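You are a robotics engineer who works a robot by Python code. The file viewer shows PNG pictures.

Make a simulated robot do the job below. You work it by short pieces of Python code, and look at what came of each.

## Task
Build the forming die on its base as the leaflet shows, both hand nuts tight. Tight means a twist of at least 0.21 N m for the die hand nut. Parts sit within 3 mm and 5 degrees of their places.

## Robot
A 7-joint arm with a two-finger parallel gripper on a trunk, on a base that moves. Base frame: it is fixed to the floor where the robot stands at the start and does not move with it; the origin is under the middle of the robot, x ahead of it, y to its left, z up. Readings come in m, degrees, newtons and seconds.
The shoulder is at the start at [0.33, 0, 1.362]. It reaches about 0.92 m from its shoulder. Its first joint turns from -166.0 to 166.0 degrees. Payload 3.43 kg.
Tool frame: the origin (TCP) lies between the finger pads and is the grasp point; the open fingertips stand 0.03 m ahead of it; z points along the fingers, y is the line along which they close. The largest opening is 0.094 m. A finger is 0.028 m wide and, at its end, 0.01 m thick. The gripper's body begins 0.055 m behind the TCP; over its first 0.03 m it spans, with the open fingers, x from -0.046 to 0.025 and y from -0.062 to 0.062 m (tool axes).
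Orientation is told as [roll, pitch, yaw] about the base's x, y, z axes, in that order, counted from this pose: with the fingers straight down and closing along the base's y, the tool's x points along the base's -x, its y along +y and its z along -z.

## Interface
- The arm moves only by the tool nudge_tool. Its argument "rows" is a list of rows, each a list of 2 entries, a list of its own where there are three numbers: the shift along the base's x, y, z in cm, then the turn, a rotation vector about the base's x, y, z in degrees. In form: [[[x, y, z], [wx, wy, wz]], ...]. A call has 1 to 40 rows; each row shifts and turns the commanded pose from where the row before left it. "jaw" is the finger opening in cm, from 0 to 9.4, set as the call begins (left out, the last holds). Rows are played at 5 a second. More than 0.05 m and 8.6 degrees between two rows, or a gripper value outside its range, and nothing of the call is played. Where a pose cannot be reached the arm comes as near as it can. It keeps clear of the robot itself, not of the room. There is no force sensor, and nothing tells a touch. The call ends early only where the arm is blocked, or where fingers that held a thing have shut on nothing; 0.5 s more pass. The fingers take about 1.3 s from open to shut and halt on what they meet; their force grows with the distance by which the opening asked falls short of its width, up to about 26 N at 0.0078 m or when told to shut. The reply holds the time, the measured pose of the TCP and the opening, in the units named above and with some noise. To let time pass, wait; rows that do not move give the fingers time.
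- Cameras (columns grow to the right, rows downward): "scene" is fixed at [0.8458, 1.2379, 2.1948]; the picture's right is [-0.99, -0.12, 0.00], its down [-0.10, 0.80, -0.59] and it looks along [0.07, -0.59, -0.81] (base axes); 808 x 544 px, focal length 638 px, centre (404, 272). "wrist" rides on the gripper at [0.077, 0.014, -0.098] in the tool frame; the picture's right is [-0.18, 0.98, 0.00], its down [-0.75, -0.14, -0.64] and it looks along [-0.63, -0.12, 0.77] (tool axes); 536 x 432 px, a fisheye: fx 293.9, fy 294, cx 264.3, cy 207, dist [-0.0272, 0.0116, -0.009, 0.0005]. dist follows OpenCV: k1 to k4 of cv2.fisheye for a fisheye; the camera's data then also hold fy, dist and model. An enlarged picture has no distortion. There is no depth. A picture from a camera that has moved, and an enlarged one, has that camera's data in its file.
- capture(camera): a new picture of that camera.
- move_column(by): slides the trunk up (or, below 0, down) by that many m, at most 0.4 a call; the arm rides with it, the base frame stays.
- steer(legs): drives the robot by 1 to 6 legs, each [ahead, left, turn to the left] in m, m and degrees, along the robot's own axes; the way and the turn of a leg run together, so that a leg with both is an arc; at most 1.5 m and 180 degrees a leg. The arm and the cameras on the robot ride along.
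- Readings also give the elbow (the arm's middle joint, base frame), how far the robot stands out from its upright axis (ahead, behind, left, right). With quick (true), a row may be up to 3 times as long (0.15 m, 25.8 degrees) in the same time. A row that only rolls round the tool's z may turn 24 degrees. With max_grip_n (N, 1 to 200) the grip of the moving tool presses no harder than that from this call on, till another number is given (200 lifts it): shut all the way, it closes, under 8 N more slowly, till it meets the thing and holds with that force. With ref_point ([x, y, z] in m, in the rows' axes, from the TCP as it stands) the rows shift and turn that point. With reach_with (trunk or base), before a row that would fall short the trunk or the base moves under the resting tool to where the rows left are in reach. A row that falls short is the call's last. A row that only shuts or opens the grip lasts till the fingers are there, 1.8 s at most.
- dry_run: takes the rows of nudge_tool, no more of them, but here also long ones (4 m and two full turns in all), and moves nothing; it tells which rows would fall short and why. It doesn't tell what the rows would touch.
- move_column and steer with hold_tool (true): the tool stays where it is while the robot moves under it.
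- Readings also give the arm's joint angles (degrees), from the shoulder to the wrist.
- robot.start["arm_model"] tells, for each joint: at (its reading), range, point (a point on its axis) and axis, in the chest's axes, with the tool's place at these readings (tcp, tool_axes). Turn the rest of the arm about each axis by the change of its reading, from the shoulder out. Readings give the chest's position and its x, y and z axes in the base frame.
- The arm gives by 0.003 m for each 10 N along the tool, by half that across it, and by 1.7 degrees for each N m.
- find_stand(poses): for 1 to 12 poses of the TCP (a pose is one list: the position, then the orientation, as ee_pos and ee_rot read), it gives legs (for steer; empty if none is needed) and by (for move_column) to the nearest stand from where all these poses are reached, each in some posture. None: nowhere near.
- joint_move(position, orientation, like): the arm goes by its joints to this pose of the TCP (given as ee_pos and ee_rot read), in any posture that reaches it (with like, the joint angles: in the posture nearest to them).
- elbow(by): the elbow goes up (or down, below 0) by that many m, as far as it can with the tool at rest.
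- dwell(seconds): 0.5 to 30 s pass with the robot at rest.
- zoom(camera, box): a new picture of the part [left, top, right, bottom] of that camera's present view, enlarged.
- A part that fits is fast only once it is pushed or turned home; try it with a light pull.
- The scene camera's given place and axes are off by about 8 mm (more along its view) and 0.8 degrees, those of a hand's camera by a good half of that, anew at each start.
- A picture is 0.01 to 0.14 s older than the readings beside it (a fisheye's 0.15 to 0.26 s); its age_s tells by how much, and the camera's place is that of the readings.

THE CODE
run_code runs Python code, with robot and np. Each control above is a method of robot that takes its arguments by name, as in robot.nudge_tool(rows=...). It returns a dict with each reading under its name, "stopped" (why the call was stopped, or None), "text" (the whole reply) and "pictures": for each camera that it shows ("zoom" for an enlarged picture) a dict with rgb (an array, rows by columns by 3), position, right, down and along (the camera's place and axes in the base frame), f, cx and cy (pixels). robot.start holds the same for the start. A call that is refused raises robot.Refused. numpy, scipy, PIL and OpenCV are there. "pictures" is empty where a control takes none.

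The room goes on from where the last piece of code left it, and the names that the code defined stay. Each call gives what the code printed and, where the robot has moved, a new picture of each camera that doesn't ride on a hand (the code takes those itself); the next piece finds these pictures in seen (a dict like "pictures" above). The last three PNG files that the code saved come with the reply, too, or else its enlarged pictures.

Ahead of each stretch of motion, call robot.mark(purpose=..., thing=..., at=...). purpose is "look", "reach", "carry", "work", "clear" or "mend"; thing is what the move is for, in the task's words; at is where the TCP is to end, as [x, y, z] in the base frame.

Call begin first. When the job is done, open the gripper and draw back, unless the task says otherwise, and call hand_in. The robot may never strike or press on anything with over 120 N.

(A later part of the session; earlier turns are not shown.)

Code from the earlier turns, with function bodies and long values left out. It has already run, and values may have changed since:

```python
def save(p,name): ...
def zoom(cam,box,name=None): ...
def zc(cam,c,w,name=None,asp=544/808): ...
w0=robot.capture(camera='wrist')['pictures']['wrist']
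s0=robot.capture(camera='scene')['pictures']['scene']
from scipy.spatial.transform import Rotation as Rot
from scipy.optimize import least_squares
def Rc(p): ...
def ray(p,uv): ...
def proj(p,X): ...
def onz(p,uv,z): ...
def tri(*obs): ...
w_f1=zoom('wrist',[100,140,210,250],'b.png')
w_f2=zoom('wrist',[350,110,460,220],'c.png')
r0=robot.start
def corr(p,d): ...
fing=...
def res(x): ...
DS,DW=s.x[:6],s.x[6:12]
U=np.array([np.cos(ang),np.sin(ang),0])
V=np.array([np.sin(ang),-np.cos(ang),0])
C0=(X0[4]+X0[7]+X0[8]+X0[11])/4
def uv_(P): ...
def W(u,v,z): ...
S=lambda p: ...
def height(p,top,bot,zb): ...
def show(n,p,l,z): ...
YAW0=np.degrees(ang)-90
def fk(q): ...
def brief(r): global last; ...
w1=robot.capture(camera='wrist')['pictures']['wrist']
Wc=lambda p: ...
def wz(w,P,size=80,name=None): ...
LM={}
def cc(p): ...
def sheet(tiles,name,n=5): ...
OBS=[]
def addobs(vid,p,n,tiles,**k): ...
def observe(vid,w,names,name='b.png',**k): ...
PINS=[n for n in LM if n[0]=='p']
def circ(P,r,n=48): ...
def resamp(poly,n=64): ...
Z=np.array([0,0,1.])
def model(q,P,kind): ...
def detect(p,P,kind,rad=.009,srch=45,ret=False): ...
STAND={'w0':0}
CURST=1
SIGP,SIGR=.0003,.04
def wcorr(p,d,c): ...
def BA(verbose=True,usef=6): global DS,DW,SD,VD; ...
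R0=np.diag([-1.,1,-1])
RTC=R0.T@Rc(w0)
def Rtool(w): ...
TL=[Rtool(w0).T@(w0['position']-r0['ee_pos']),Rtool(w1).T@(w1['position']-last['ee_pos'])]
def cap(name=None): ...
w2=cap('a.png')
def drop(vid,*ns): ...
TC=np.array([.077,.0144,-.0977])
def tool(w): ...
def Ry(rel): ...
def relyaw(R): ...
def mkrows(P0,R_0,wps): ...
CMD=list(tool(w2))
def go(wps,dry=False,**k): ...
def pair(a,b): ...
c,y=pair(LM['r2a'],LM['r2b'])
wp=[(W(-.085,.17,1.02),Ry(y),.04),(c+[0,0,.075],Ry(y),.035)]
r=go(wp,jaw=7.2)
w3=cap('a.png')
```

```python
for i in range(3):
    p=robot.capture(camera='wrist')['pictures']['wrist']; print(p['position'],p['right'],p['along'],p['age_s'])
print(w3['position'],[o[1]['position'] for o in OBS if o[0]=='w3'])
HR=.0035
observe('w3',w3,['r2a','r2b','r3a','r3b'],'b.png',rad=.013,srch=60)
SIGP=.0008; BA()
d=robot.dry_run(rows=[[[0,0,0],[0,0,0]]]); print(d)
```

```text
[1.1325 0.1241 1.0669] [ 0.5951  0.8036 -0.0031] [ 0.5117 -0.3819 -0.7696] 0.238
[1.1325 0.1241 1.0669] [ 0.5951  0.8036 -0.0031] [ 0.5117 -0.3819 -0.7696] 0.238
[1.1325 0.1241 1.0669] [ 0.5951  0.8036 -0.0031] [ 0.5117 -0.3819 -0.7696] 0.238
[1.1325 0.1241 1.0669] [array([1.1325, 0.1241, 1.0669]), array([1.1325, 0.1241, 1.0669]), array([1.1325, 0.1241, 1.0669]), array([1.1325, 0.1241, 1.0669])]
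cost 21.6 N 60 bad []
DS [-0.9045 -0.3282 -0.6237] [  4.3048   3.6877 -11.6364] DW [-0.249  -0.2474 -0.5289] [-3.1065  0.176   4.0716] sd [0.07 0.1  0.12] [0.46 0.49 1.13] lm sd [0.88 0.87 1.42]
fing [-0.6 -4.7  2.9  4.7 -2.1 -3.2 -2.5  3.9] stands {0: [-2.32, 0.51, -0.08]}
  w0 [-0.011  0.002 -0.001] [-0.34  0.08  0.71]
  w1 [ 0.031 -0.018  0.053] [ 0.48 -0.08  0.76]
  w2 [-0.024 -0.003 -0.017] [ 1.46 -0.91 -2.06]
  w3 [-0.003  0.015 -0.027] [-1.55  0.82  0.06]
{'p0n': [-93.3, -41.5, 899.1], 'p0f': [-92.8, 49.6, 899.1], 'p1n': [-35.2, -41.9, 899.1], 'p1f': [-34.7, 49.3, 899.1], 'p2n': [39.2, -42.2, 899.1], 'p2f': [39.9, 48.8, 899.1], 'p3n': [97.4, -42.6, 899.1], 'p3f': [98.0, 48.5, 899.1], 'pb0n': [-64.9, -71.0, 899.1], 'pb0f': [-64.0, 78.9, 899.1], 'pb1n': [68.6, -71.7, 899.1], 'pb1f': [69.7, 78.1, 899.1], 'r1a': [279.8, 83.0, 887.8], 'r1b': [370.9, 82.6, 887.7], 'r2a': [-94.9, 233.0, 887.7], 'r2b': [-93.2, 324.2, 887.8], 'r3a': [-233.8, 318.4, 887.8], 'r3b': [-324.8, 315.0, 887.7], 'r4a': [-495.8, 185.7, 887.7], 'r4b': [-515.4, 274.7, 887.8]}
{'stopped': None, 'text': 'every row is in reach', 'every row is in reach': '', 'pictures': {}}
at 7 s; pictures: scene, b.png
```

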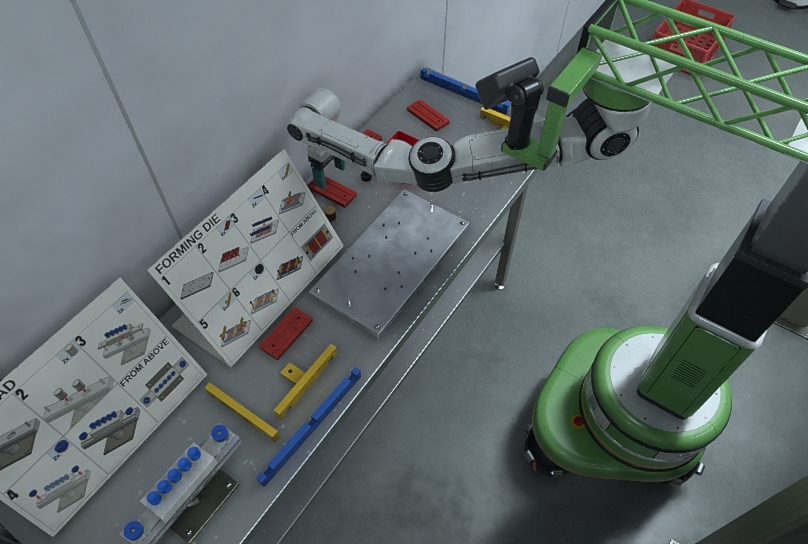

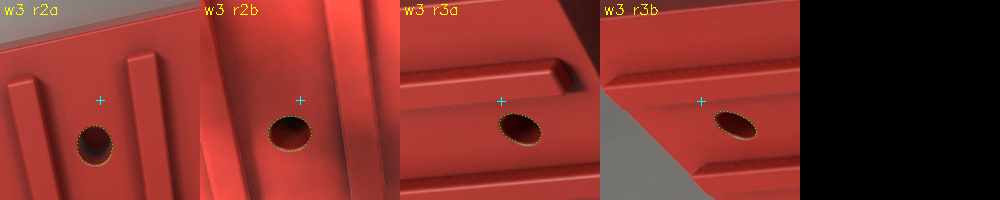

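```python
import inspect
src=None
def BA(verbose=True,usef=6,keep=None):
    global DS,DW,VD,SD
    names=[n for n in LM if any(o[2]==n for o in OBS)]; vids=[]
    for o in OBS:
        if o[0]!='s' and o[0] not in vids: vids.append(o[0])
    for v in vids: STAND.setdefault(v,CURST)
    sts=sorted({STAND[v] for v in vids}-{1})
    N=len(OBS); Rr=np.array([Rc(o[1]) for o in OBS]); Pp=np.array([o[1]['position'] for o in OBS])
    dd=np.array([[(o[3][0]-o[1]['cx'])/o[1]['f'],(o[3][1]-o[1]['cy'])/o[1]['f'],1] for o in OBS]); dd/=np.linalg.norm(dd,axis=1)[:,None]
    iss=np.array([o[0]=='s' for o in OBS]); li=np.array([names.index(o[2]) for o in OBS]); vi=np.array([vids.index(o[0]) if o[0]!='s' else -1 for o in OBS])
    si=np.array([sts.index(STAND[o[0]]) if o[0]!='s' and STAND[o[0]] in sts else -1 for o in OBS])
    dist=np.linalg.norm(np.array([LM[o[2]] for o in OBS])-Pp,axis=1); sig=np.where(iss,.00012,np.hypot(.00004,dist*.0003))
    ip=[i for i,n in enumerate(names) if n[0]=='p']; ir=[i for i,n in enumerate(names) if n[0]=='r']; nv=len(vids); ns=len(sts)
    pi=np.array([(names.index('p%dn'%i),names.index('p%df'%i)) for i in range(4)]+[(names.index('r%da'%i),names.index('r%db'%i)) for i in range(1,5)])
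    def un(x): return x[:6],x[6:12],x[12:12+6*nv].reshape(-1,6),x[12+6*nv:12+6*nv+3*ns].reshape(-1,3),x[12+6*nv+3*ns:].reshape(-1,3)
    def res(x):
        ds,dw,vd,sd,X=un(x); D=np.where(iss[:,None],ds,dw); v=np.vstack([vd,np.zeros(6)])[vi]; s_=np.vstack([sd,np.zeros(3)])[si]
        o=Pp+np.einsum('nij,nj->ni',Rr,D[:,3:])+v[:,3:]; d=Rot.from_rotvec(v[:,:3]).apply(np.einsum('nij,nj->ni',Rr,Rot.from_rotvec(D[:,:3]).apply(dd)))
        Rs=Rot.from_rotvec(np.outer(s_[:,2],Z)); o=C0+Rs.apply(o-C0)+np.c_[s_[:,:2],np.zeros(N)]; d=Rs.apply(d)
        r=[(np.cross(X[li]-o,d)/sig[:,None]).ravel(),ds[:3]/np.radians(.6),ds[3:]/[.006,.006,.012],dw[:3]/np.radians(.35),dw[3:]/.004,vd[:,:3].ravel()/np.radians(SIGR),vd[:,3:].ravel()/SIGP,(sd/[.002,.002,.002]).ravel()]
        r+=[(X[ip,2]-X[ip,2].mean())/.00005,(X[ir,2]-X[ir,2].mean())/.0001,(np.linalg.norm(X[pi[:,0]]-X[pi[:,1]],axis=1)-.09)/.00005]
        r+=[(proj(corr(p,dw),P)[0]-uv)/usef for p,uv,P in fing]
        return np.concatenate(r)
    x0=np.r_[DS,DW,np.concatenate([VD.get(v,np.zeros(6)) for v in vids]),np.zeros(3*ns),np.array([LM[n] for n in names]).ravel()]
    s=least_squares(res,x0,x_scale=.001,loss='soft_l1',f_scale=2.5); DS,DW,vd,sd,X=un(s.x); VD=dict(zip(vids,vd)); SD=dict(zip(sts,sd))
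    sdv=np.sqrt(np.diag(np.linalg.pinv(s.jac.T@s.jac)))
    for n,P in zip(names,X): LM[n]=P
    e=np.linalg.norm(s.fun[:3*N].reshape(-1,3),axis=1)
    print('cost',round(s.cost,1),'N',N,'bad',[(o[0],o[2],round(k,1)) for o,k in zip(OBS,e) if k>3])
    print('DS',np.degrees(DS[:3]),DS[3:]*1e3,'DW',np.degrees(DW[:3]),DW[3:]*1e3,'sd',np.degrees(sdv[6:9]).round(2),(sdv[9:12]*1e3).round(2),'lm sd',(un(sdv)[4][0]*1e3).round(2))
    print('fing',(s.fun[-2*len(fing):]*usef).round(1),'stands',{k:(v*1e3).round(2).tolist() for k,v in SD.items()})
    for v in (vids if verbose else vids[-3:]): print(' ',v,np.degrees(VD[v][:3]).round(3),(VD[v][3:]*1e3).round(2))
    if verbose: print({n:(uv_(LM[n])*1e3).round(1).tolist() for n in names})
SIGP,SIGR=.001,.08; BA()
def ftips(w,g): 
    P,R=tool(w); return np.array([P+R@[sx*.014,sy*g/2,.03] for sy in(-1,1) for sx in(1,-1)])
F=ftips(w3,.0718); f3a=wz(w3,F[:2].mean(0),80,'a.png'); f3b=wz(w3,F[2:].mean(0),80,'b.png'); print(proj(Wc(f3a),F[:2]),proj(Wc(f3b),F[2:]))
sg3=zc('scene',proj(S(s0),F.mean(0))[0],100,'c.png'); print(proj(S(sg3),F+VD['w3'][3:]))
```

```text
cost 25.0 N 60 bad []
DS [-0.9015 -0.2775 -0.5862] [2.4795 1.8268 5.1331] DW [-0.2226 -0.3067 -0.4879] [-3.0169  0.2568  4.0177] sd [0.07 0.12 0.14] [0.49 0.49 1.13] lm sd [0.97 0.96 1.19]
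fing [-0.  -4.4  3.6  4.8 -2.  -3.5 -2.1  3.6] stands {0: [1.44, 0.04, 0.09]}
  w1 [ 0.036 -0.035  0.069] [ 0.45 -0.75 -0.03]
  w0 [0.016 0.011 0.007] [0.35 0.01 0.39]
  w2 [-0.053 -0.022 -0.011] [ 1.43 -1.39 -1.65]
  w3 [-0.03   0.063 -0.057] [-3.15  2.98  1.2 ]
{'p0n': [-91.8, -41.3, 902.5], 'p0f': [-91.4, 48.7, 902.5], 'p1n': [-34.5, -41.6, 902.5], 'p1f': [-34.0, 48.4, 902.5], 'p2n': [39.1, -41.9, 902.5], 'p2f': [39.6, 48.1, 902.5], 'p3n': [96.6, -42.2, 902.5], 'p3f': [97.1, 47.8, 902.5], 'pb0n': [-63.8, -70.4, 902.5], 'pb0f': [-63.1, 77.6, 902.5], 'pb1n': [68.2, -71.0, 902.5], 'pb1f': [69.0, 76.9, 902.5], 'r1a': [276.6, 82.1, 891.2], 'r1b': [366.6, 81.8, 891.2], 'r2a': [-93.7, 229.9, 891.2], 'r2b': [-92.1, 319.9, 891.2], 'r3a': [-231.1, 314.1, 891.2], 'r3b': [-321.0, 310.6, 891.2], 'r4a': [-489.9, 182.8, 891.2], 'r4b': [-509.3, 270.7, 891.2]}
[[223.0959 131.54  ]
 [330.8497 415.5185]] [[245.9625 124.2638]
 [247.1179 423.5026]]
[[509.5883 228.3123]
 [443.2168 195.2604]
 [379.5296 359.9898]
 [312.4999 325.5678]]
at 7 s; pictures: a.png, b.png, c.png
```

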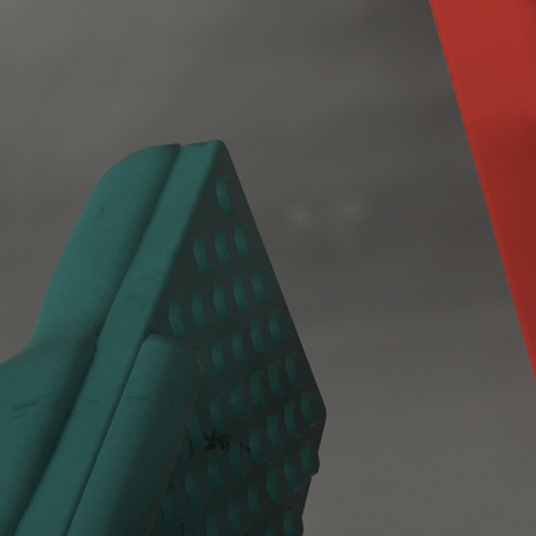

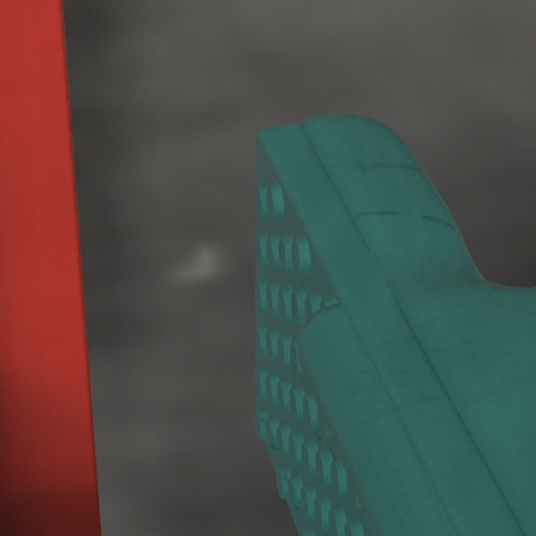

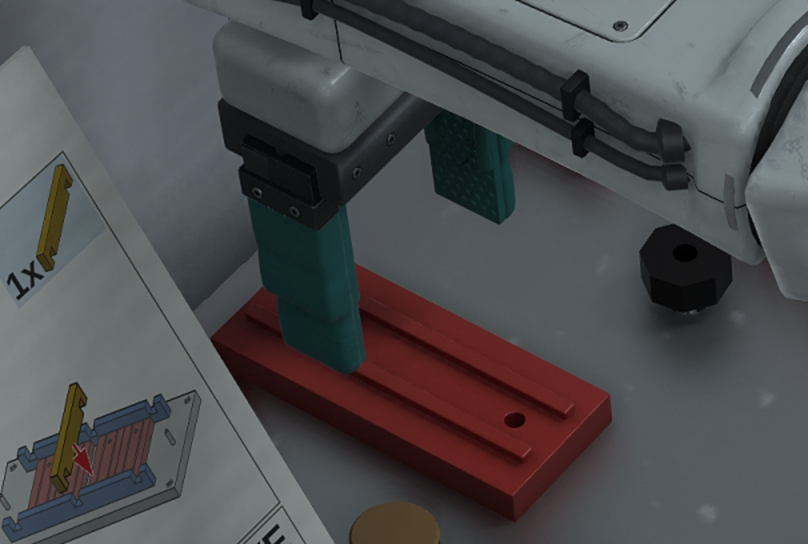

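```python
for i in range(3):
    brief(robot.dwell(seconds=0.5)); w=cap()
    observe('w3_%d'%i,w,['r2a','r2b','r3a','r3b'],'b.png',rad=.013,srch=60)
for o in OBS:
    if o[0][:2]=='w3' and o[2]=='r2a': print(o[0],(o[3]-[o[1]['cx'],o[1]['cy']])/o[1]['f'])
```

```text
t 7.8 stop None uvz [-91.7 269.4 968.7] rot [0.0, 0.2, -26.0] grip 0.0718 q [-47.0, 77.8, 79.7, 46.5, -74.1, -89.2, 0.9] elbow [-0.073 -0.06   1.19 ] chest [-0.318 -0.331  1.263]
tool uvz [-92.14 270.71 968.78] rpy [ -0.05   0.25 -25.96] T [ 75.68  13.98 -97.79]
t 8.3 stop None uvz [-91.6 270.2 969.5] rot [0.0, 0.2, -26.0] grip 0.0718 q [-47.0, 77.8, 79.7, 46.5, -74.1, -89.2, 0.9] elbow [-0.073 -0.06   1.19 ] chest [-0.318 -0.331  1.263]
tool uvz [-92.05 270.66 968.68] rpy [ -0.05   0.25 -25.96] T [ 76.57  13.99 -96.88]
t 8.8 stop None uvz [-91.6 270.2 969.5] rot [0.0, 0.2, -26.0] grip 0.0718 q [-47.0, 77.8, 79.7, 46.5, -74.1, -89.2, 0.9] elbow [-0.073 -0.06   1.19 ] chest [-0.318 -0.331  1.263]
tool uvz [-92.05 270.66 968.68] rpy [ -0.05   0.25 -25.97] T [ 76.58  13.99 -96.88]
w3 [-0.0182 -0.518 ]
w3_0 [-0.0254 -0.5499]
w3_1 [-0.0266 -0.5488]
w3_2 [-0.0265 -0.549 ]
at 9 s; pictures: scene, b.png
```

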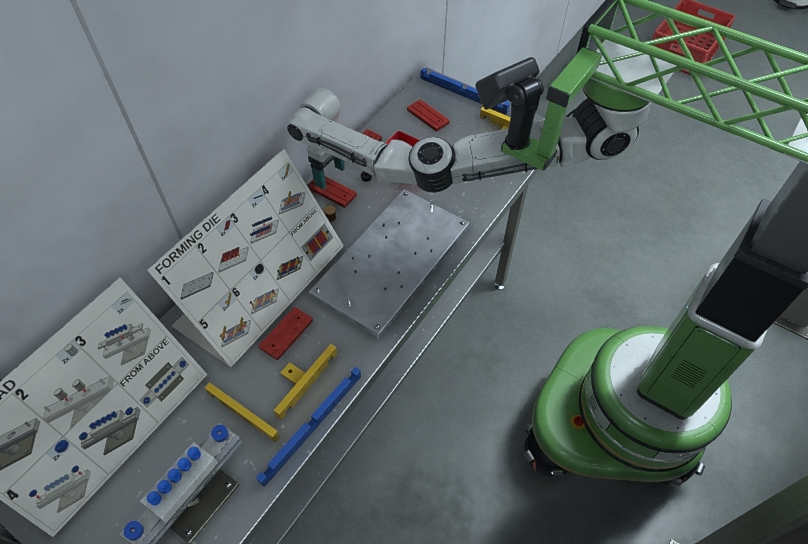

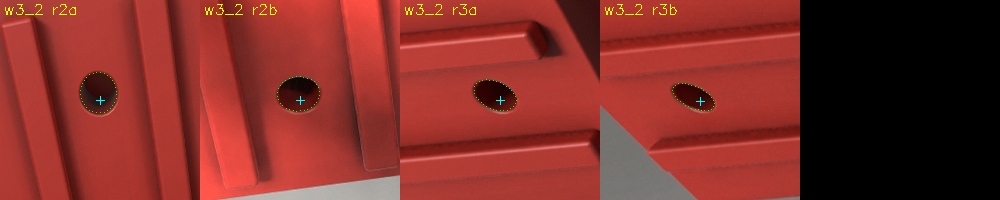

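```python
OBS[:]=[o for o in OBS if o[0] not in('w3','w3_0','w3_1')]
LOOSE={'w1','w2'}; w3=w
sfing=[]
def BA(verbose=True,usef=6):
    global DS,DW,VD,SD,FG
    names=[n for n in LM if any(o[2]==n for o in OBS)]; vids=[]
    for o in OBS:
        if o[0]!='s' and o[0] not in vids: vids.append(o[0])
    for v in vids: STAND.setdefault(v,CURST)
    sts=sorted({STAND[v] for v in vids}-{1})
    N=len(OBS); Rr=np.array([Rc(o[1]) for o in OBS]); Pp=np.array([o[1]['position'] for o in OBS])
    dd=np.array([[(o[3][0]-o[1]['cx'])/o[1]['f'],(o[3][1]-o[1]['cy'])/o[1]['f'],1] for o in OBS]); dd/=np.linalg.norm(dd,axis=1)[:,None]
    iss=np.array([o[0]=='s' for o in OBS]); li=np.array([names.index(o[2]) for o in OBS]); vi=np.array([vids.index(o[0]) if o[0]!='s' else -1 for o in OBS])
    si=np.array([sts.index(STAND[o[0]]) if o[0]!='s' and STAND[o[0]] in sts else -1 for o in OBS])
    dist=np.linalg.norm(np.array([LM[o[2]] for o in OBS])-Pp,axis=1); sig=np.where(iss,.00012,np.hypot(.00004,dist*.0003))
    ip=[i for i,n in enumerate(names) if n[0]=='p']; ir=[i for i,n in enumerate(names) if n[0]=='r']; nv=len(vids); ns=len(sts)
    pi=np.array([(names.index('p%dn'%i),names.index('p%df'%i)) for i in range(4)]+[(names.index('r%da'%i),names.index('r%db'%i)) for i in range(1,5)])
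    sv=np.array([[.004]*3+[.003]*3 if v in LOOSE else [.0003]*3+[.00012]*3 for v in vids])
    def un(x): return x[:6],x[6:12],x[12:12+6*nv].reshape(-1,6),x[12+6*nv:12+6*nv+3*ns].reshape(-1,3),x[12+6*nv+3*ns:-3].reshape(-1,3),x[-3:]
    def fpt(p,sx,sy,g,fg,T=None):
        P,R=T or tool(p); return P+R@[sx*(.0135+fg[0]),sy*(g/2+fg[1]),.03+fg[2]]
    def res(x):
        ds,dw,vd,sd,X,fg=un(x); D=np.where(iss[:,None],ds,dw); v=np.vstack([vd,np.zeros(6)])[vi]; s_=np.vstack([sd,np.zeros(3)])[si]
        o=Pp+np.einsum('nij,nj->ni',Rr,D[:,3:])+v[:,3:]; d=Rot.from_rotvec(v[:,:3]).apply(np.einsum('nij,nj->ni',Rr,Rot.from_rotvec(D[:,:3]).apply(dd)))
        Rs=Rot.from_rotvec(np.outer(s_[:,2],Z)); o=C0+Rs.apply(o-C0)+np.c_[s_[:,:2],np.zeros(N)]; d=Rs.apply(d)
        r=[(np.cross(X[li]-o,d)/sig[:,None]).ravel(),ds[:3]/np.radians(.6),ds[3:]/[.006,.006,.012],dw[:3]/np.radians(.35),dw[3:]/.004,(vd/sv).ravel(),(sd/[.002,.002,.002]).ravel(),fg/[.001,.001,.0007]]
        pt=np.linalg.norm(X[pi[:,0]]-X[pi[:,1]],axis=1)
        r+=[(X[ip,2]-X[ip,2].mean())/.00005,(X[ir,2]-X[ir,2].mean())/.0001,(pt-pt.mean())/.00005,[(pt.mean()-.09)/.001]]
        r+=[(proj(corr(p,dw),fpt(p,sx,sy,g,fg))[0]-uv)/2 for p,uv,sx,sy,g in fing]+[(proj(corr(p,ds),fpt(p,sx,sy,g,fg,T))[0]-uv)/1.5 for p,uv,sx,sy,g,T in sfing]
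        return np.concatenate(r)
    x0=np.r_[DS,DW,np.concatenate([VD.get(v,np.zeros(6)) for v in vids]),np.zeros(3*ns),np.array([LM[n] for n in names]).ravel(),0,0,0]
    s=least_squares(res,x0,x_scale=.001,loss='soft_l1',f_scale=2.5); DS,DW,vd,sd,X,FG=un(s.x); VD=dict(zip(vids,vd)); SD=dict(zip(sts,sd))
    sdv=np.sqrt(np.diag(np.linalg.pinv(s.jac.T@s.jac)))
    for n,P in zip(names,X): LM[n]=P
    e=np.linalg.norm(s.fun[:3*N].reshape(-1,3),axis=1)
    print('cost',round(s.cost,1),'N',N,'bad',[(o[0],o[2],round(k,1)) for o,k in zip(OBS,e) if k>3])
    print('DS',np.degrees(DS[:3]),DS[3:]*1e3,'DW',np.degrees(DW[:3]),DW[3:]*1e3,'sd',np.degrees(sdv[6:9]).round(2),(sdv[9:12]*1e3).round(2),'lm sd',(un(sdv)[4][0]*1e3).round(2))
    print('fing',(s.fun[-2*len(fing+sfing):]).round(1),FG*1e3,'stands',{k:(v*1e3).round(2).tolist() for k,v in SD.items()})
    for v in (vids if verbose else vids[-3:]): print(' ',v,np.degrees(VD[v][:3]).round(3),(VD[v][3:]*1e3).round(2))
    if verbose: print({n:(uv_(LM[n])*1e3).round(1).tolist() for n in names})
fing=[(w_f1,(386,107),1,-1,.094),(w_f1,(461,278),-1,-1,.094),(w_f2,(72,150),1,1,.094),(w_f2,(62,322),-1,1,.094),
(f3a,(223,140),1,-1,.0718),(f3a,(327,411),-1,-1,.0718),(f3b,(257,130),1,1,.0718),(f3b,(256,422),-1,1,.0718)]
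BA()
F=ftips(w3,.0718); sg3=zc('scene',proj(S(s0),F[:2].mean(0))[0],50,'c.png'); print(proj(S(sg3),F))
```

```text
cost 13.7 N 60 bad []
DS [-0.8995 -0.2911 -0.626 ] [4.8586 1.2665 6.4455] DW [-0.2203 -0.266  -0.4979] [-3.4606  0.4388  2.5753] sd [0.07 0.07 0.07] [0.18 0.53 1.67] lm sd [0.87 0.72 1.62]
fing [-0.3 -0.2  0.1  0.9  0.1 -0.   0.   0.1  0.2 -0.3  0.1  0.8 -0.3  0.4  0.1 -1.5] [ 0.1092  0.8314 -0.0772] stands {0: [1.03, 0.11, 0.44]}
  w1 [ 0.026 -0.002  0.081] [-0.66 -0.92 -0.25]
  w0 [-0.004 -0.001  0.001] [0.   0.   0.02]
  w2 [-0.076 -0.019  0.003] [ 0.15 -1.5  -1.78]
  w3_2 [ 0.004 -0.001 -0.002] [-0.    0.   -0.02]
{'p0n': [-92.6, -43.1, 904.0], 'p0f': [-92.1, 46.8, 904.0], 'p1n': [-35.3, -43.4, 904.0], 'p1f': [-34.8, 46.5, 904.0], 'p2n': [38.2, -43.8, 904.0], 'p2f': [38.8, 46.1, 904.0], 'p3n': [95.5, -44.1, 904.0], 'p3f': [96.1, 45.7, 904.0], 'pb0n': [-64.6, -72.2, 904.0], 'pb0f': [-63.7, 75.6, 904.0], 'pb1n': [67.2, -72.9, 904.0], 'pb1f': [68.1, 74.9, 904.0], 'r1a': [275.3, 79.8, 892.8], 'r1b': [365.2, 79.4, 892.7], 'r2a': [-94.1, 227.6, 892.8], 'r2b': [-92.5, 317.4, 892.7], 'r3a': [-231.3, 311.8, 892.8], 'r3b': [-321.1, 308.4, 892.8], 'r4a': [-489.7, 180.9, 892.7], 'r4b': [-509.0, 268.7, 892.8]}
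[[477.7713 304.429 ]
 [345.4527 238.1612]
 [216.5039 566.7523]
 [ 82.8852 497.7416]]
at 9 s; pictures: c.png
```

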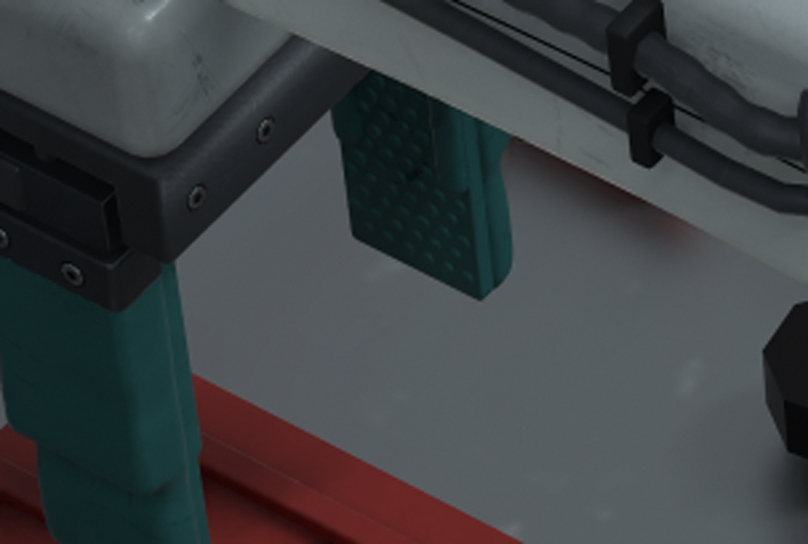

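```python
sfing=[(sg3,(481,301),1,-1,.0718,tool(w3)),(sg3,(352,237),-1,-1,.0718,tool(w3))]
BA(False)
def settle(name=None,t=.7,reset=True):
    global last
    last=robot.dwell(seconds=t); w=robot.capture(camera='wrist')['pictures']['wrist']
    if name: save(w,name)
    P,R=tool(w); e=Rot.from_matrix(R@CMD[1].T).as_rotvec(degrees=True); d=P-CMD[0]
    print('settled uvz',(uv_(P)*1e3).round(2),'yaw',round(relyaw(R),2),'err',(np.array([d@U,d@V,d[2]])*1e3).round(2),np.array([e@U,e@V,e[2]]).round(2),'grip',last['grip_width'])
    if reset: CMD[:]=[P,R]
    return w
CMD[:]=tool(w3)
c,y=pair(LM['r2a'],LM['r2b']); print(uv_(c),y)
g=c+Z*(.03-.008)
robot.mark(purpose='reach',thing='first red die plate',at=g.tolist())
go([(g+Z*.015,Ry(y),.022),(g,Ry(y),.008)]); w4=settle('a.png')
observe('w4',w4,['r2a','r2b','r3a','r3b'],'b.png'); BA(False); print(uv_(pair(LM['r2a'],LM['r2b'])[0]))
```

```text
cost 14.7 N 60 bad []
DS [-0.9098 -0.2946 -0.6434] [4.9024 0.9077 5.8598] DW [-0.2483 -0.2502 -0.5087] [-3.4867  0.3779  2.6617] sd [0.07 0.07 0.07] [0.18 0.5  1.02] lm sd [0.69 0.64 1.03]
fing [-0.3 -0.4 -0.   0.7  0.1 -0.  -0.   0.   0.1 -0.5 -0.   0.6 -0.3  0.3  0.  -1.7 -0.7 -0.2 -0.4 -0.4] [ 0.1009  0.8108 -0.0758] stands {0: [0.83, -0.06, 0.39]}
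  w0 [-0.003  0.     0.001] [ 0.   -0.    0.02]
  w2 [-0.063  0.008 -0.   ] [ 0.24 -1.53 -1.61]
  w3_2 [ 0.002 -0.006 -0.001] [ 0.07 -0.01  0.02]
[-0.0933  0.2727  0.8927] 1.0340300658415345
t 10.0 stop None uvz [-93.2 272.  916.7] rot [0.3, -0.2, -26.0] grip 0.0718 q [-45.4, 73.5, 79.8, 42.6, -71.2, -84.4, 2.8] elbow [-0.088 -0.055  1.163] chest [-0.318 -0.331  1.263]
settled uvz [-93.48 273.25 916.07] yaw 1.08 err [-0.23  0.53  1.35] [-0.23  0.2   0.05] grip 0.0718
cost 21.8 N 64 bad []
DS [-0.9081 -0.2861 -0.6373] [ 3.8518  0.2739 10.8779] DW [-0.2501 -0.2564 -0.4846] [-3.4499  0.2069  3.7186] sd [0.07 0.06 0.07] [0.17 0.5  0.97] lm sd [0.62 0.62 1.  ]
fing [-0.7 -0.2 -0.2  1.   0.3 -0.1  0.2  0.   0.1 -0.3  0.1  0.8 -0.4  0.3 -0.1 -1.5 -0.7  0.2 -0.1  0.1] [ 0.0135  0.5223 -0.1158] stands {0: [2.0, -0.93, 0.7]}
  w2 [-0.076  0.019  0.012] [ 0.63 -2.21 -1.49]
  w3_2 [-0.017 -0.007 -0.001] [ 0.07 -0.14  0.17]
  w4 [ 0.021  0.002 -0.001] [-0.03  0.2  -0.19]
[-0.0935  0.2731  0.8925]
at 11 s; pictures: scene, a.png, b.png
```

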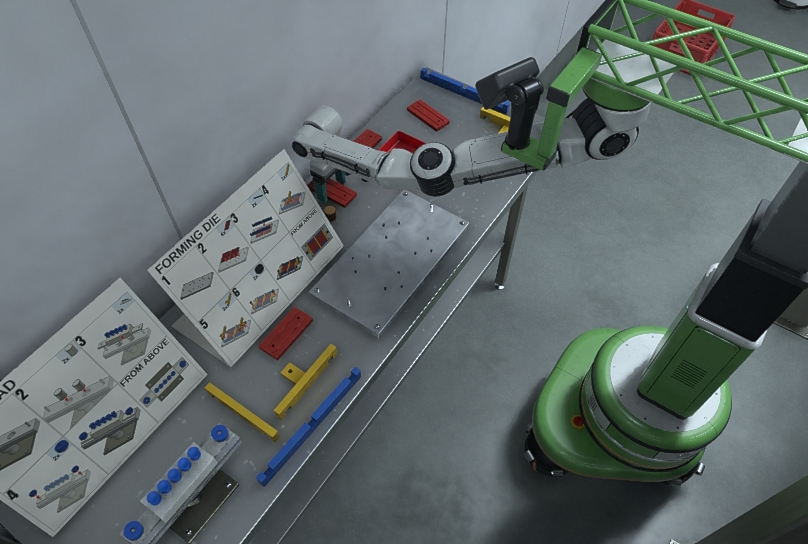

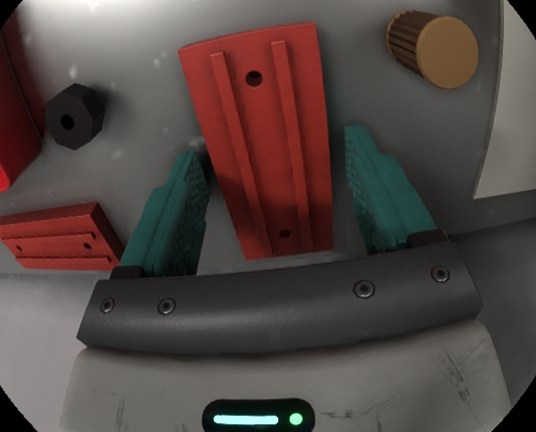

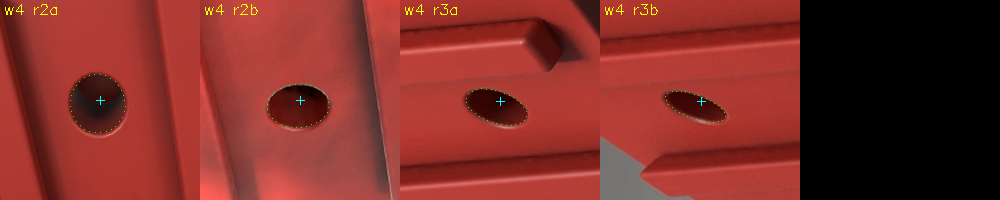

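```python
ZR=[[0,0,0],[0,0,0]]
def jaw(v,**k): return brief(robot.nudge_tool(rows=[ZR],jaw=v,**k))
jaw(0); w5=settle(t=.5)
def inhand(w,guess,name='b.png',tiles=None,**k):
    "holes of the held plate in the tool frame; guess: two tool-frame points"
    P,R=tool(w); out=[]; rays=[]; tl=[] if tiles is None else tiles
    for h in guess:
        X=P+R@h; p=wz(w,X,70); uv,im=detect(p,X,'hole',**k); tl.append(im); o,d=ray(Wc(p),uv)
        o=R.T@(o-P); d=R.T@d; out.append(o+d*(h[2]-o[2])/d[2])
    if tiles is None: sheet(tl,name)
    out=np.array(out); print('in hand',(out*1e3).round(2).tolist(),'pitch',round(np.linalg.norm(out[0]-out[1])*1e3,2)); return out
P,R=tool(w5); H=inhand(w5,[R.T@(LM[n]-P) for n in('r2a','r2b')])
TH=.013
def place_pose(H,i,gap):
    "tool pose that has the held plate level, holes over pins i, its underside gap above the base"
    a,b=LM['p%dn'%i]+Z*(TH-.005+gap),LM['p%df'%i]+Z*(TH-.005+gap); c,y=pair(a,b)
    d=Ry(0)@(H[1]-H[0]); y-=np.degrees(np.arctan2(d[1],d[0]))-YAW0; R=Ry(y); return c-R@H.mean(0),R
T,RT=place_pose(H,0,.016)
robot.mark(purpose='carry',thing='first red die plate',at=place_pose(H,0,0)[0].tolist())
go([(P+Z*.035,R,.018),(P+Z*.065-V*.035,R,.03),(T+Z*.028+V*.035,RT,.04),(T+Z*.01,RT,.022),(T,RT,.01)]); w6=settle('a.png')
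H2=inhand(w6,H,'c.png'); observe('w6',w6,['p1n','p1f','p2n','p3n','pb0n','pb1n'])
```

```text
t 12.1 stop None uvz [-92.7 272.8 916.2] rot [0.2, -0.2, -26.0] grip 0.0555 q [-45.3, 73.6, 79.6, 42.5, -71.2, -84.5, 2.9] elbow [-0.088 -0.056  1.165] chest [-0.318 -0.331  1.263]
settled uvz [-93.67 273.43 916.28] yaw 1.07 err [-0.19  0.18  0.21] [-0.   -0.03 -0.01] grip 0.0555
in hand [[44.52, -0.03, 23.51], [-45.22, -0.12, 23.95]] pitch 89.74
t 15.9 stop None uvz [-90.3   2.5 951.8] rot [-0.1, 0.2, -27.0] grip 0.0555 q [-91.2, 70.3, 91.0, 109.1, -71.1, -95.5, -16.8] elbow [ 0.032 -0.304  1.136] chest [-0.317 -0.332  1.264]
settled uvz [-91.     1.93 951.05] yaw 0.13 err [ 1.41 -0.81 -0.5 ] [ 0.13 -0.09 -0.25] grip 0.0555
in hand [[44.47, -0.04, 23.51], [-45.25, -0.17, 23.95]] pitch 89.72
at 17 s; pictures: scene, a.png, c.png, b.png
```

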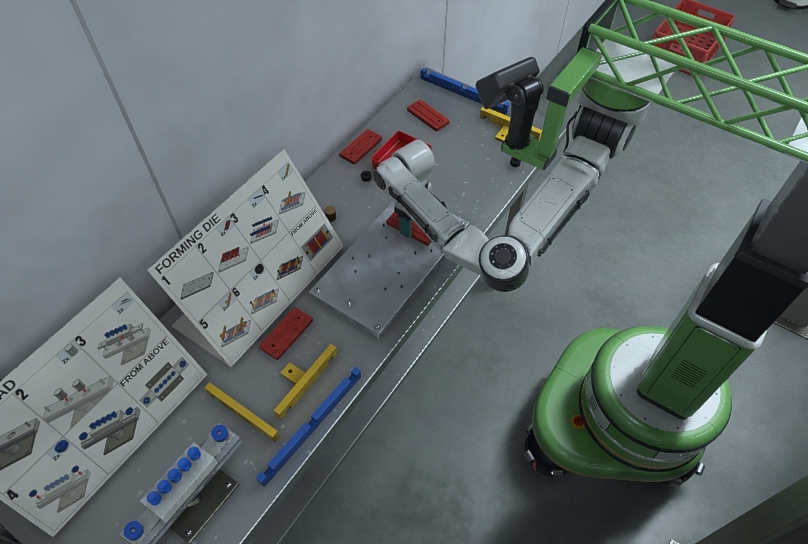

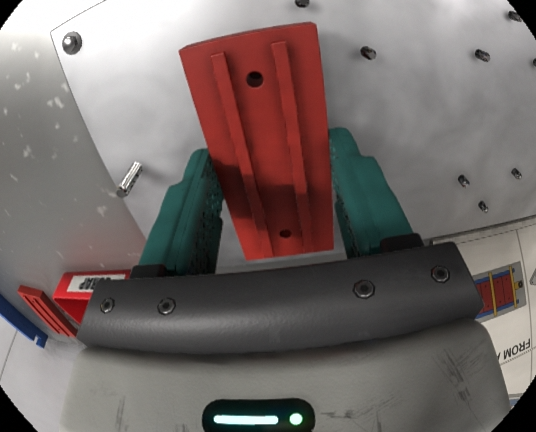

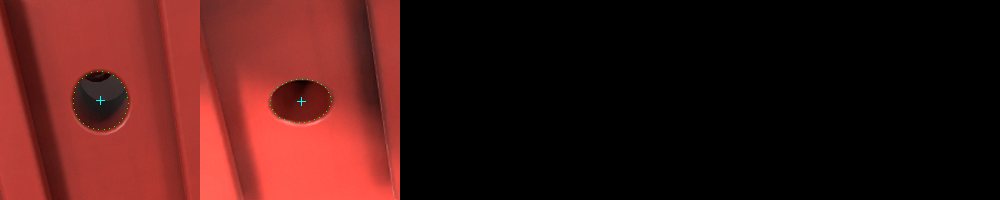

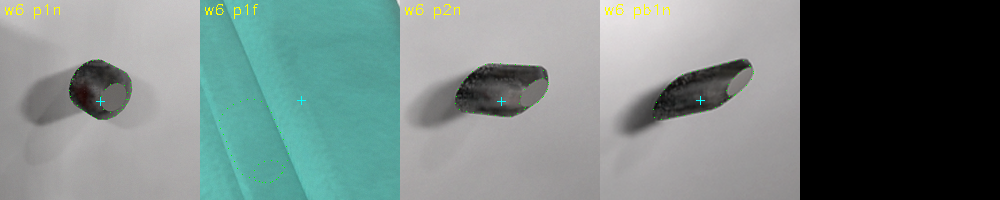

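```python
drop('w6','p1f'); observe('w6',w6,['p2f','p3f','pb1f']); BA()
T,RT=place_pose(H2,0,.016); P,R=tool(w6); print((uv_(T)-uv_(P))*1e3,relyaw(RT),relyaw(R))
def overlay(p,segs,name,gain=1.4):
    im=np.clip(p['rgb']*gain,0,255).astype(np.uint8).copy(); q=cc(p)
    for sg in segs:
        sg=np.atleast_2d(sg)
        for a,b in zip(sg,np.roll(sg,-1,0)):
            n=max(1,int(np.linalg.norm(np.diff(proj(q,[a,b]),axis=0))/7)); n=min(n,2000)
            for x,y in proj(q,a+np.linspace(0,1,n,endpoint=False)[:,None]*(b-a)):
                if 0<=x<im.shape[1]-1 and 0<=y<im.shape[0]-1: im[int(round(y)),int(round(x))]=(0,255,0)
    if name: save(im,name)
    return im
def rect(c,ex,ey,lx,ly): return np.array([c+sx*ex*lx/2+sy*ey*ly/2 for sx,sy in((1,1),(1,-1),(-1,-1),(-1,1))])
hc=P+R@H2.mean(0); sp=zc('scene',proj(S(s0),hc)[0],100)
overlay(sp,[rect(hc,R[:,0],R[:,1],.129,.056),rect(hc-Z*TH,R[:,0],R[:,1],.129,.056)]+[circ(P+R@h,.0036,16) for h in H2],'a.png')
```

```text
cost 25.9 N 70 bad []
DS [-0.9063 -0.3278 -0.5924] [5.6466 1.3626 4.8502] DW [-0.2977 -0.2893 -0.4516] [-3.3774  0.1199  3.4819] sd [0.04 0.04 0.04] [0.12 0.48 0.95] lm sd [0.39 0.32 0.98]
fing [-0.6 -0.1 -0.1  1.   0.3 -0.3  0.2 -0.1  0.  -0.2  0.2  0.9 -0.5  0.1 -0.  -1.7 -0.9  0.  -0.2  0.1] [ 0.0394  0.5838 -0.1044] stands {0: [0.32, 0.41, 1.07]}
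  w1 [0.057 0.015 0.117] [-0.97 -0.77  0.39]
  w0 [-0.01  -0.001  0.002] [0.   0.   0.04]
  w2 [-0.044  0.011  0.035] [-0.01 -1.35 -1.23]
  w3_2 [-0.015 -0.007  0.001] [ 0.05 -0.12  0.18]
  w4 [0.027 0.002 0.002] [-0.03  0.19 -0.31]
  w6 [ 0.002 -0.003 -0.006] [ 0.05 -0.04  0.03]
{'p0n': [-92.6, -42.8, 903.4], 'p0f': [-92.1, 47.2, 903.4], 'p1n': [-35.2, -43.1, 903.4], 'p1f': [-34.8, 46.9, 903.4], 'p2n': [38.2, -43.6, 903.4], 'p2f': [38.8, 46.4, 903.4], 'p3n': [95.7, -43.8, 903.4], 'p3f': [96.3, 46.1, 903.4], 'pb0n': [-64.6, -72.0, 903.4], 'pb0f': [-63.8, 76.0, 903.4], 'pb1n': [67.2, -72.7, 903.4], 'pb1f': [68.2, 75.3, 903.4], 'r1a': [275.7, 80.3, 892.2], 'r1b': [365.7, 80.0, 892.2], 'r2a': [-94.2, 228.3, 892.2], 'r2b': [-92.7, 318.2, 892.2], 'r3a': [-231.5, 312.4, 892.3], 'r3b': [-321.4, 309.0, 892.3], 'r4a': [-490.1, 181.3, 892.2], 'r4b': [-509.5, 269.2, 892.2]}
[-1.2627 -0.1562  0.0486] 0.36474288041410574 0.1284364447509212
at 17 s; pictures: b.png, a.png
```

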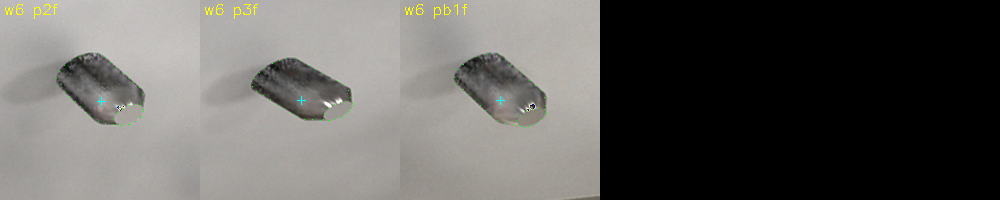

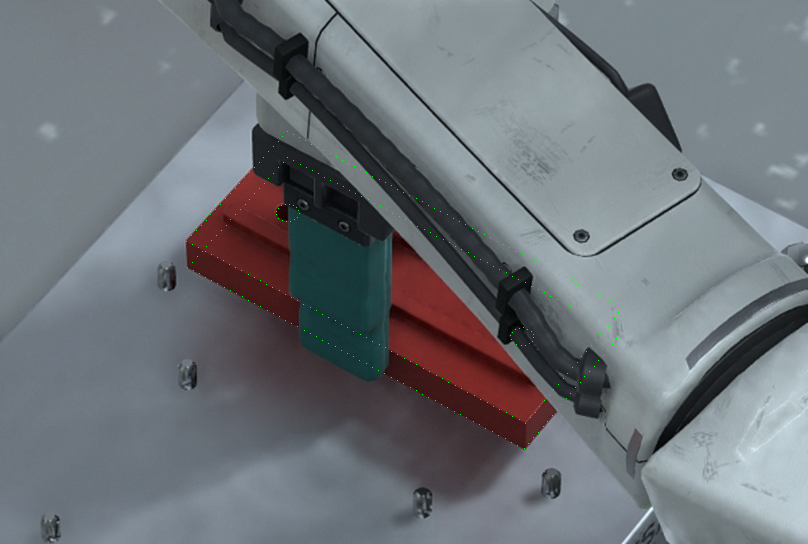

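```python
go([(place_pose(H2,0,.0115)[0],RT,.003),(place_pose(H2,0,.005)[0],RT,.003)]); w7=settle('a.png')
H3=inhand(w7,H2,'c.png'); observe('w7',w7,['p1n','p2n','p2f','p3f','pb1f','pb1n']); BA(False)
T,RT=place_pose(H3,0,.0); P,R=tool(w7); print((uv_(T)-uv_(P))*1e3,relyaw(RT),relyaw(R))
```

```text
t 17.9 stop None uvz [-92.2   1.9 939.3] rot [0.2, 0.0, -26.7] grip 0.0555 q [-91.3, 69.2, 92.1, 108.9, -69.6, -94.8, -16.9] elbow [ 0.03  -0.304  1.133] chest [-0.317 -0.332  1.264]
settled uvz [-92.69   3.09 938.78] yaw 0.44 err [-0.43  1.32 -1.32] [0.   0.06 0.08] grip 0.0555
in hand [[44.53, 0.02, 23.51], [-45.39, -0.21, 23.95]] pitch 89.92
cost 40.0 N 75 bad []
DS [-0.9074 -0.3185 -0.5985] [5.1468 0.9614 7.165 ] DW [-0.2745 -0.2749 -0.4412] [-3.4219  0.1968  3.4365] sd [0.04 0.04 0.04] [0.12 0.48 0.95] lm sd [0.4  0.32 0.97]
fing [-0.6 -0.1 -0.1  1.   0.2 -0.3  0.2 -0.1  0.1 -0.2  0.1  0.9 -0.5  0.1 -0.  -1.8 -0.9  0.  -0.2  0. ] [ 0.0374  0.5953 -0.118 ] stands {0: [0.95, -0.03, 1.38]}
  w4 [0.025 0.002 0.003] [-0.02  0.2  -0.29]
  w6 [-0.011 -0.007 -0.011] [ 0.37 -0.26 -0.06]
  w7 [0.016 0.001 0.002] [-0.32  0.21  0.12]
[ 0.3804 -1.0123 -3.5361] 0.4444915694233522 0.4403677793481897
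at 19 s; pictures: scene, a.png, c.png, b.png
```

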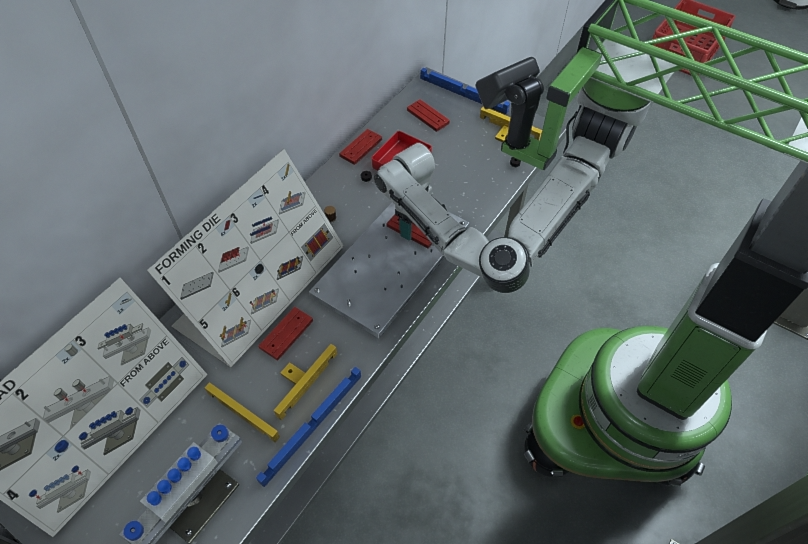

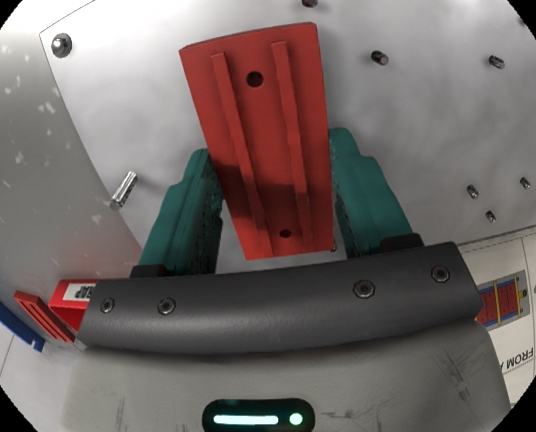

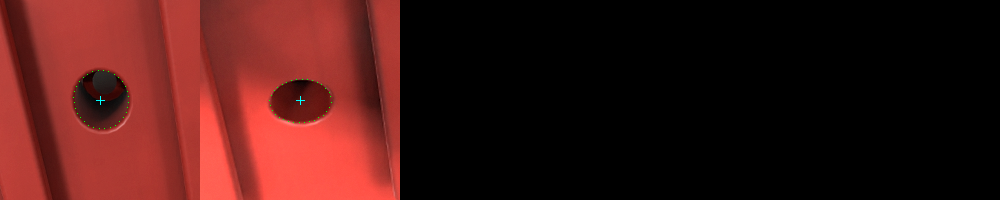

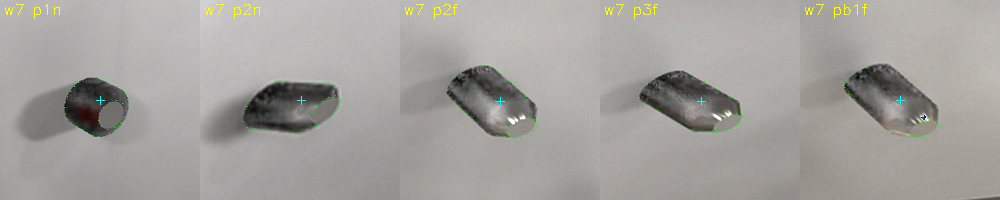

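```python
T2=T-Z*.0012; T2[:2]=(T[:2]+P[:2])/2
go([(T2,RT,.0025)]); w8=settle('a.png')
H4=inhand(w8,H3,'c.png'); P,R=tool(w8); print((uv_(T)-uv_(P))*1e3)
def seatview(i,name):
    c,y=pair(LM['p%dn'%i],LM['p%df'%i]); R=Ry(y); hc=c+Z*(TH-.005); sp=zc('scene',proj(S(s0),hc)[0],100)
    overlay(sp,[rect(hc,R[:,0],R[:,1],.129,.056),rect(hc-Z*TH,R[:,0],R[:,1],.129,.056)],name)
seatview(0,'b.png')
```

```text
t 19.3 stop None uvz [-91.8  -0.3 936.1] rot [0.2, -0.2, -26.7] grip 0.0555 q [-91.6, 69.0, 92.4, 109.1, -69.1, -94.5, -16.9] elbow [ 0.03  -0.307  1.129] chest [-0.317 -0.332  1.264]
settled uvz [-92.81   0.38 936.8 ] yaw 0.38 err [-0.31 -2.2   2.75] [-0.25  0.18 -0.07] grip 0.0555
in hand [[44.53, 0.02, 23.51], [-45.35, -0.21, 23.95]] pitch 89.89
[ 0.5034  1.6949 -1.5524]
at 20 s; pictures: scene, a.png, c.png, b.png
```

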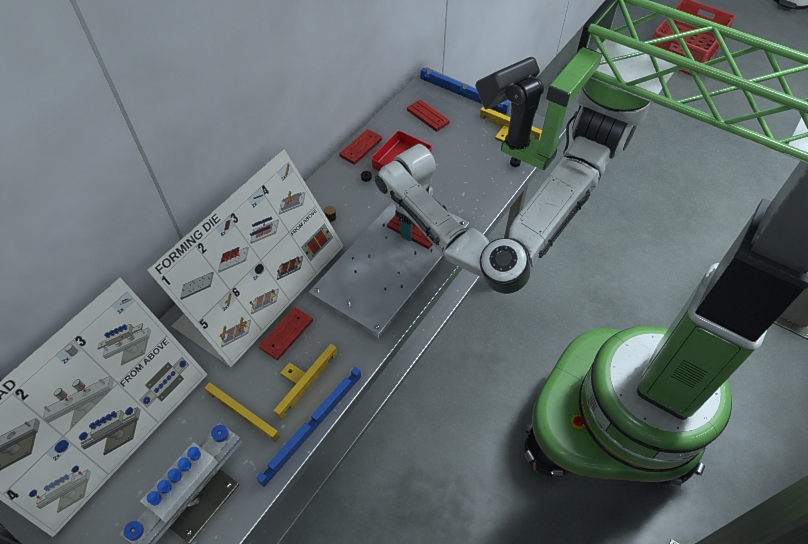

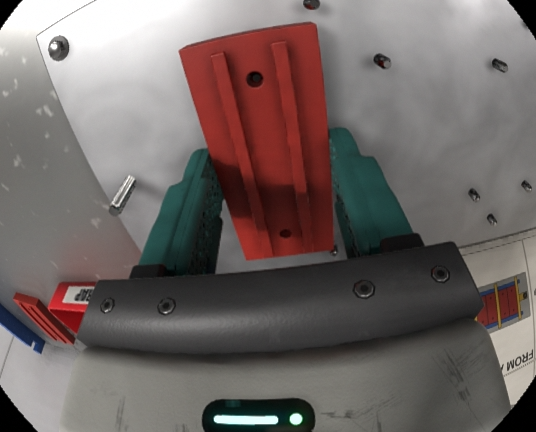

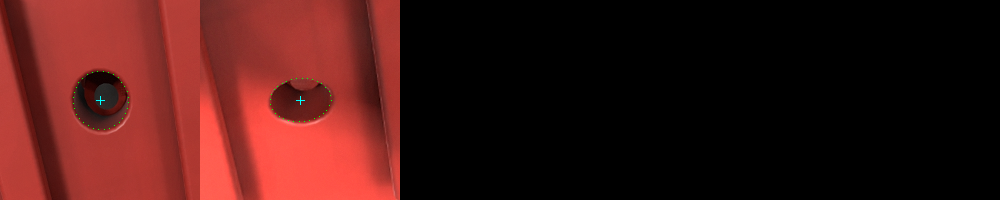

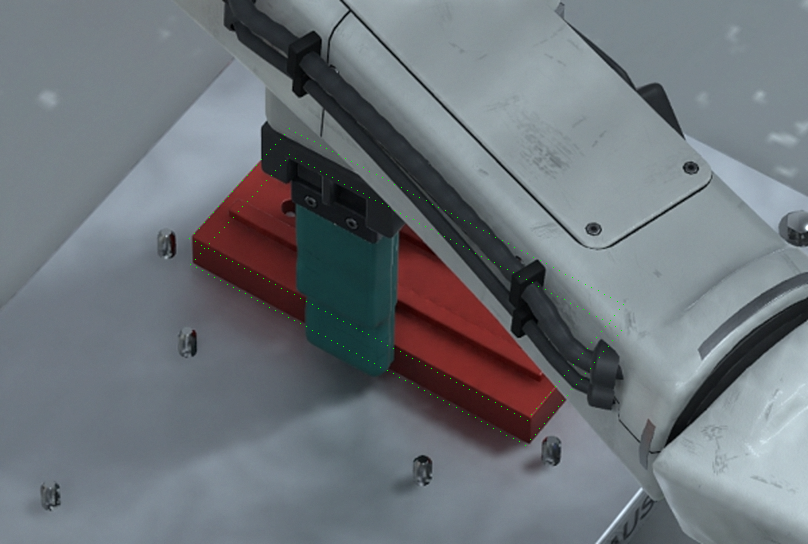

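```python
observe('w8',w8,['p1n','p2n','p2f','p3f','pb1f'])
def pnp(vid,sr=.002):
    ob=[o for o in OBS if o[0]==vid]; rs=[ray(Wc(o[1]),o[3]) for o in ob]; X=np.array([LM[o[2]] for o in ob]); O=np.array([r[0] for r in rs]); D=np.array([r[1] for r in rs])
    P,R=tool(ob[0][1]); sig=np.hypot(.00006,np.linalg.norm(X-O,axis=1)*.0003)
    def f(x):
        r=Rot.from_rotvec(x[:3]); return np.r_[(np.cross(X-(P+r.apply(O-P)+x[3:]),r.apply(D))/sig[:,None]).ravel(),x[:3]/sr,x[3:]/.002]
    s=least_squares(f,np.zeros(6),x_scale=.001,loss='soft_l1',f_scale=2.5); x=s.x; B=np.array([U,V,Z])
    print(vid,'pnp cost %.1f'%s.cost,'drot',np.degrees(B@x[:3]).round(2),'dpos',(B@x[3:]*1e3).round(2),'true uvz',(uv_(P+x[3:])*1e3).round(2))
    return P+x[3:],Rot.from_rotvec(x[:3]).as_matrix()@R
for v in('w3_2','w4','w6','w7','w8'): pnp(v)
print(uv_(T)*1e3)
```

```text
w3_2 pnp cost 0.1 drot [-0.    0.01  0.01] dpos [-0.13  0.12  0.3 ] true uvz [-92.18 270.78 968.98]
w4 pnp cost 0.1 drot [-0.01  0.03  0.  ] dpos [ 0.21 -0.13 -0.35] true uvz [-93.28 273.12 915.72]
w6 pnp cost 0.2 drot [0.01 0.02 0.  ] dpos [-0.08  0.56 -0.16] true uvz [-91.08   2.49 950.89]
w7 pnp cost 0.6 drot [ 0.02  0.04 -0.02] dpos [-0.02 -0.51  0.14] true uvz [-92.71   2.58 938.92]
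w8 pnp cost 0.6 drot [0.03 0.01 0.04] dpos [-0.1   1.04 -0.95] true uvz [-92.92   1.42 935.85]
[-92.3085   2.075  935.2453]
at 20 s; pictures: b.png
```

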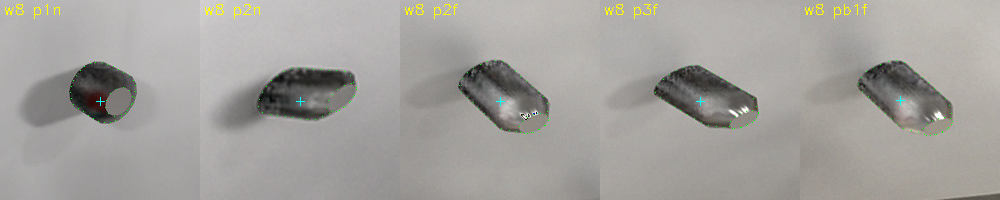

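```python
robot.mark(purpose='work',thing='first red die plate',at=T.tolist())
PN=['p1n','p2n','p2f','p3f','pb1f']
brief(robot.nudge_tool(rows=[[[0,0,-.2],[0,0,0]]]*2)); w9=settle(t=.5); observe('w9',w9,PN); pnp('w9'); inhand(w9,H4,'c.png')
brief(robot.nudge_tool(rows=[[[0,0,.35],[0,0,0]]]*2)); w10=settle(t=.5); observe('w10',w10,PN); pnp('w10'); inhand(w10,H4,'a.png')
```

```text
t 20.7 stop None uvz [-91.8  -0.3 936.1] rot [0.2, -0.1, -26.7] grip 0.0555 q [-91.6, 68.9, 92.4, 109.0, -69.1, -94.5, -16.9] elbow [ 0.03  -0.307  1.129] chest [-0.317 -0.332  1.264]
settled uvz [-92.78   0.48 936.85] yaw 0.37 err [0.04 0.1  0.05] [ 0.04 -0.03 -0.01] grip 0.0555
w9 pnp cost 0.7 drot [0.03 0.03 0.03] dpos [-0.12  0.99 -1.02] true uvz [-92.9    1.47 935.83]
in hand [[44.53, 0.02, 23.51], [-45.42, -0.22, 23.95]] pitch 89.95
t 22.0 stop None uvz [-92.   -0.1 938.9] rot [0.1, 0.0, -26.6] grip 0.0555 q [-91.5, 69.0, 92.2, 109.0, -69.4, -94.8, -16.9] elbow [ 0.03  -0.307  1.129] chest [-0.317 -0.332  1.264]
settled uvz [-92.59   2.02 938.84] yaw 0.4 err [0.19 1.54 2.  ] [ 0.18 -0.13  0.03] grip 0.0555
w10 pnp cost 0.9 drot [-0.03  0.02 -0.  ] dpos [-0.21 -0.26 -1.05] true uvz [-92.8    1.76 937.79]
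in hand [[44.53, 0.02, 23.51], [-45.45, -0.22, 23.95]] pitch 89.98
at 22 s; pictures: scene, c.png, b.png, a.png
```

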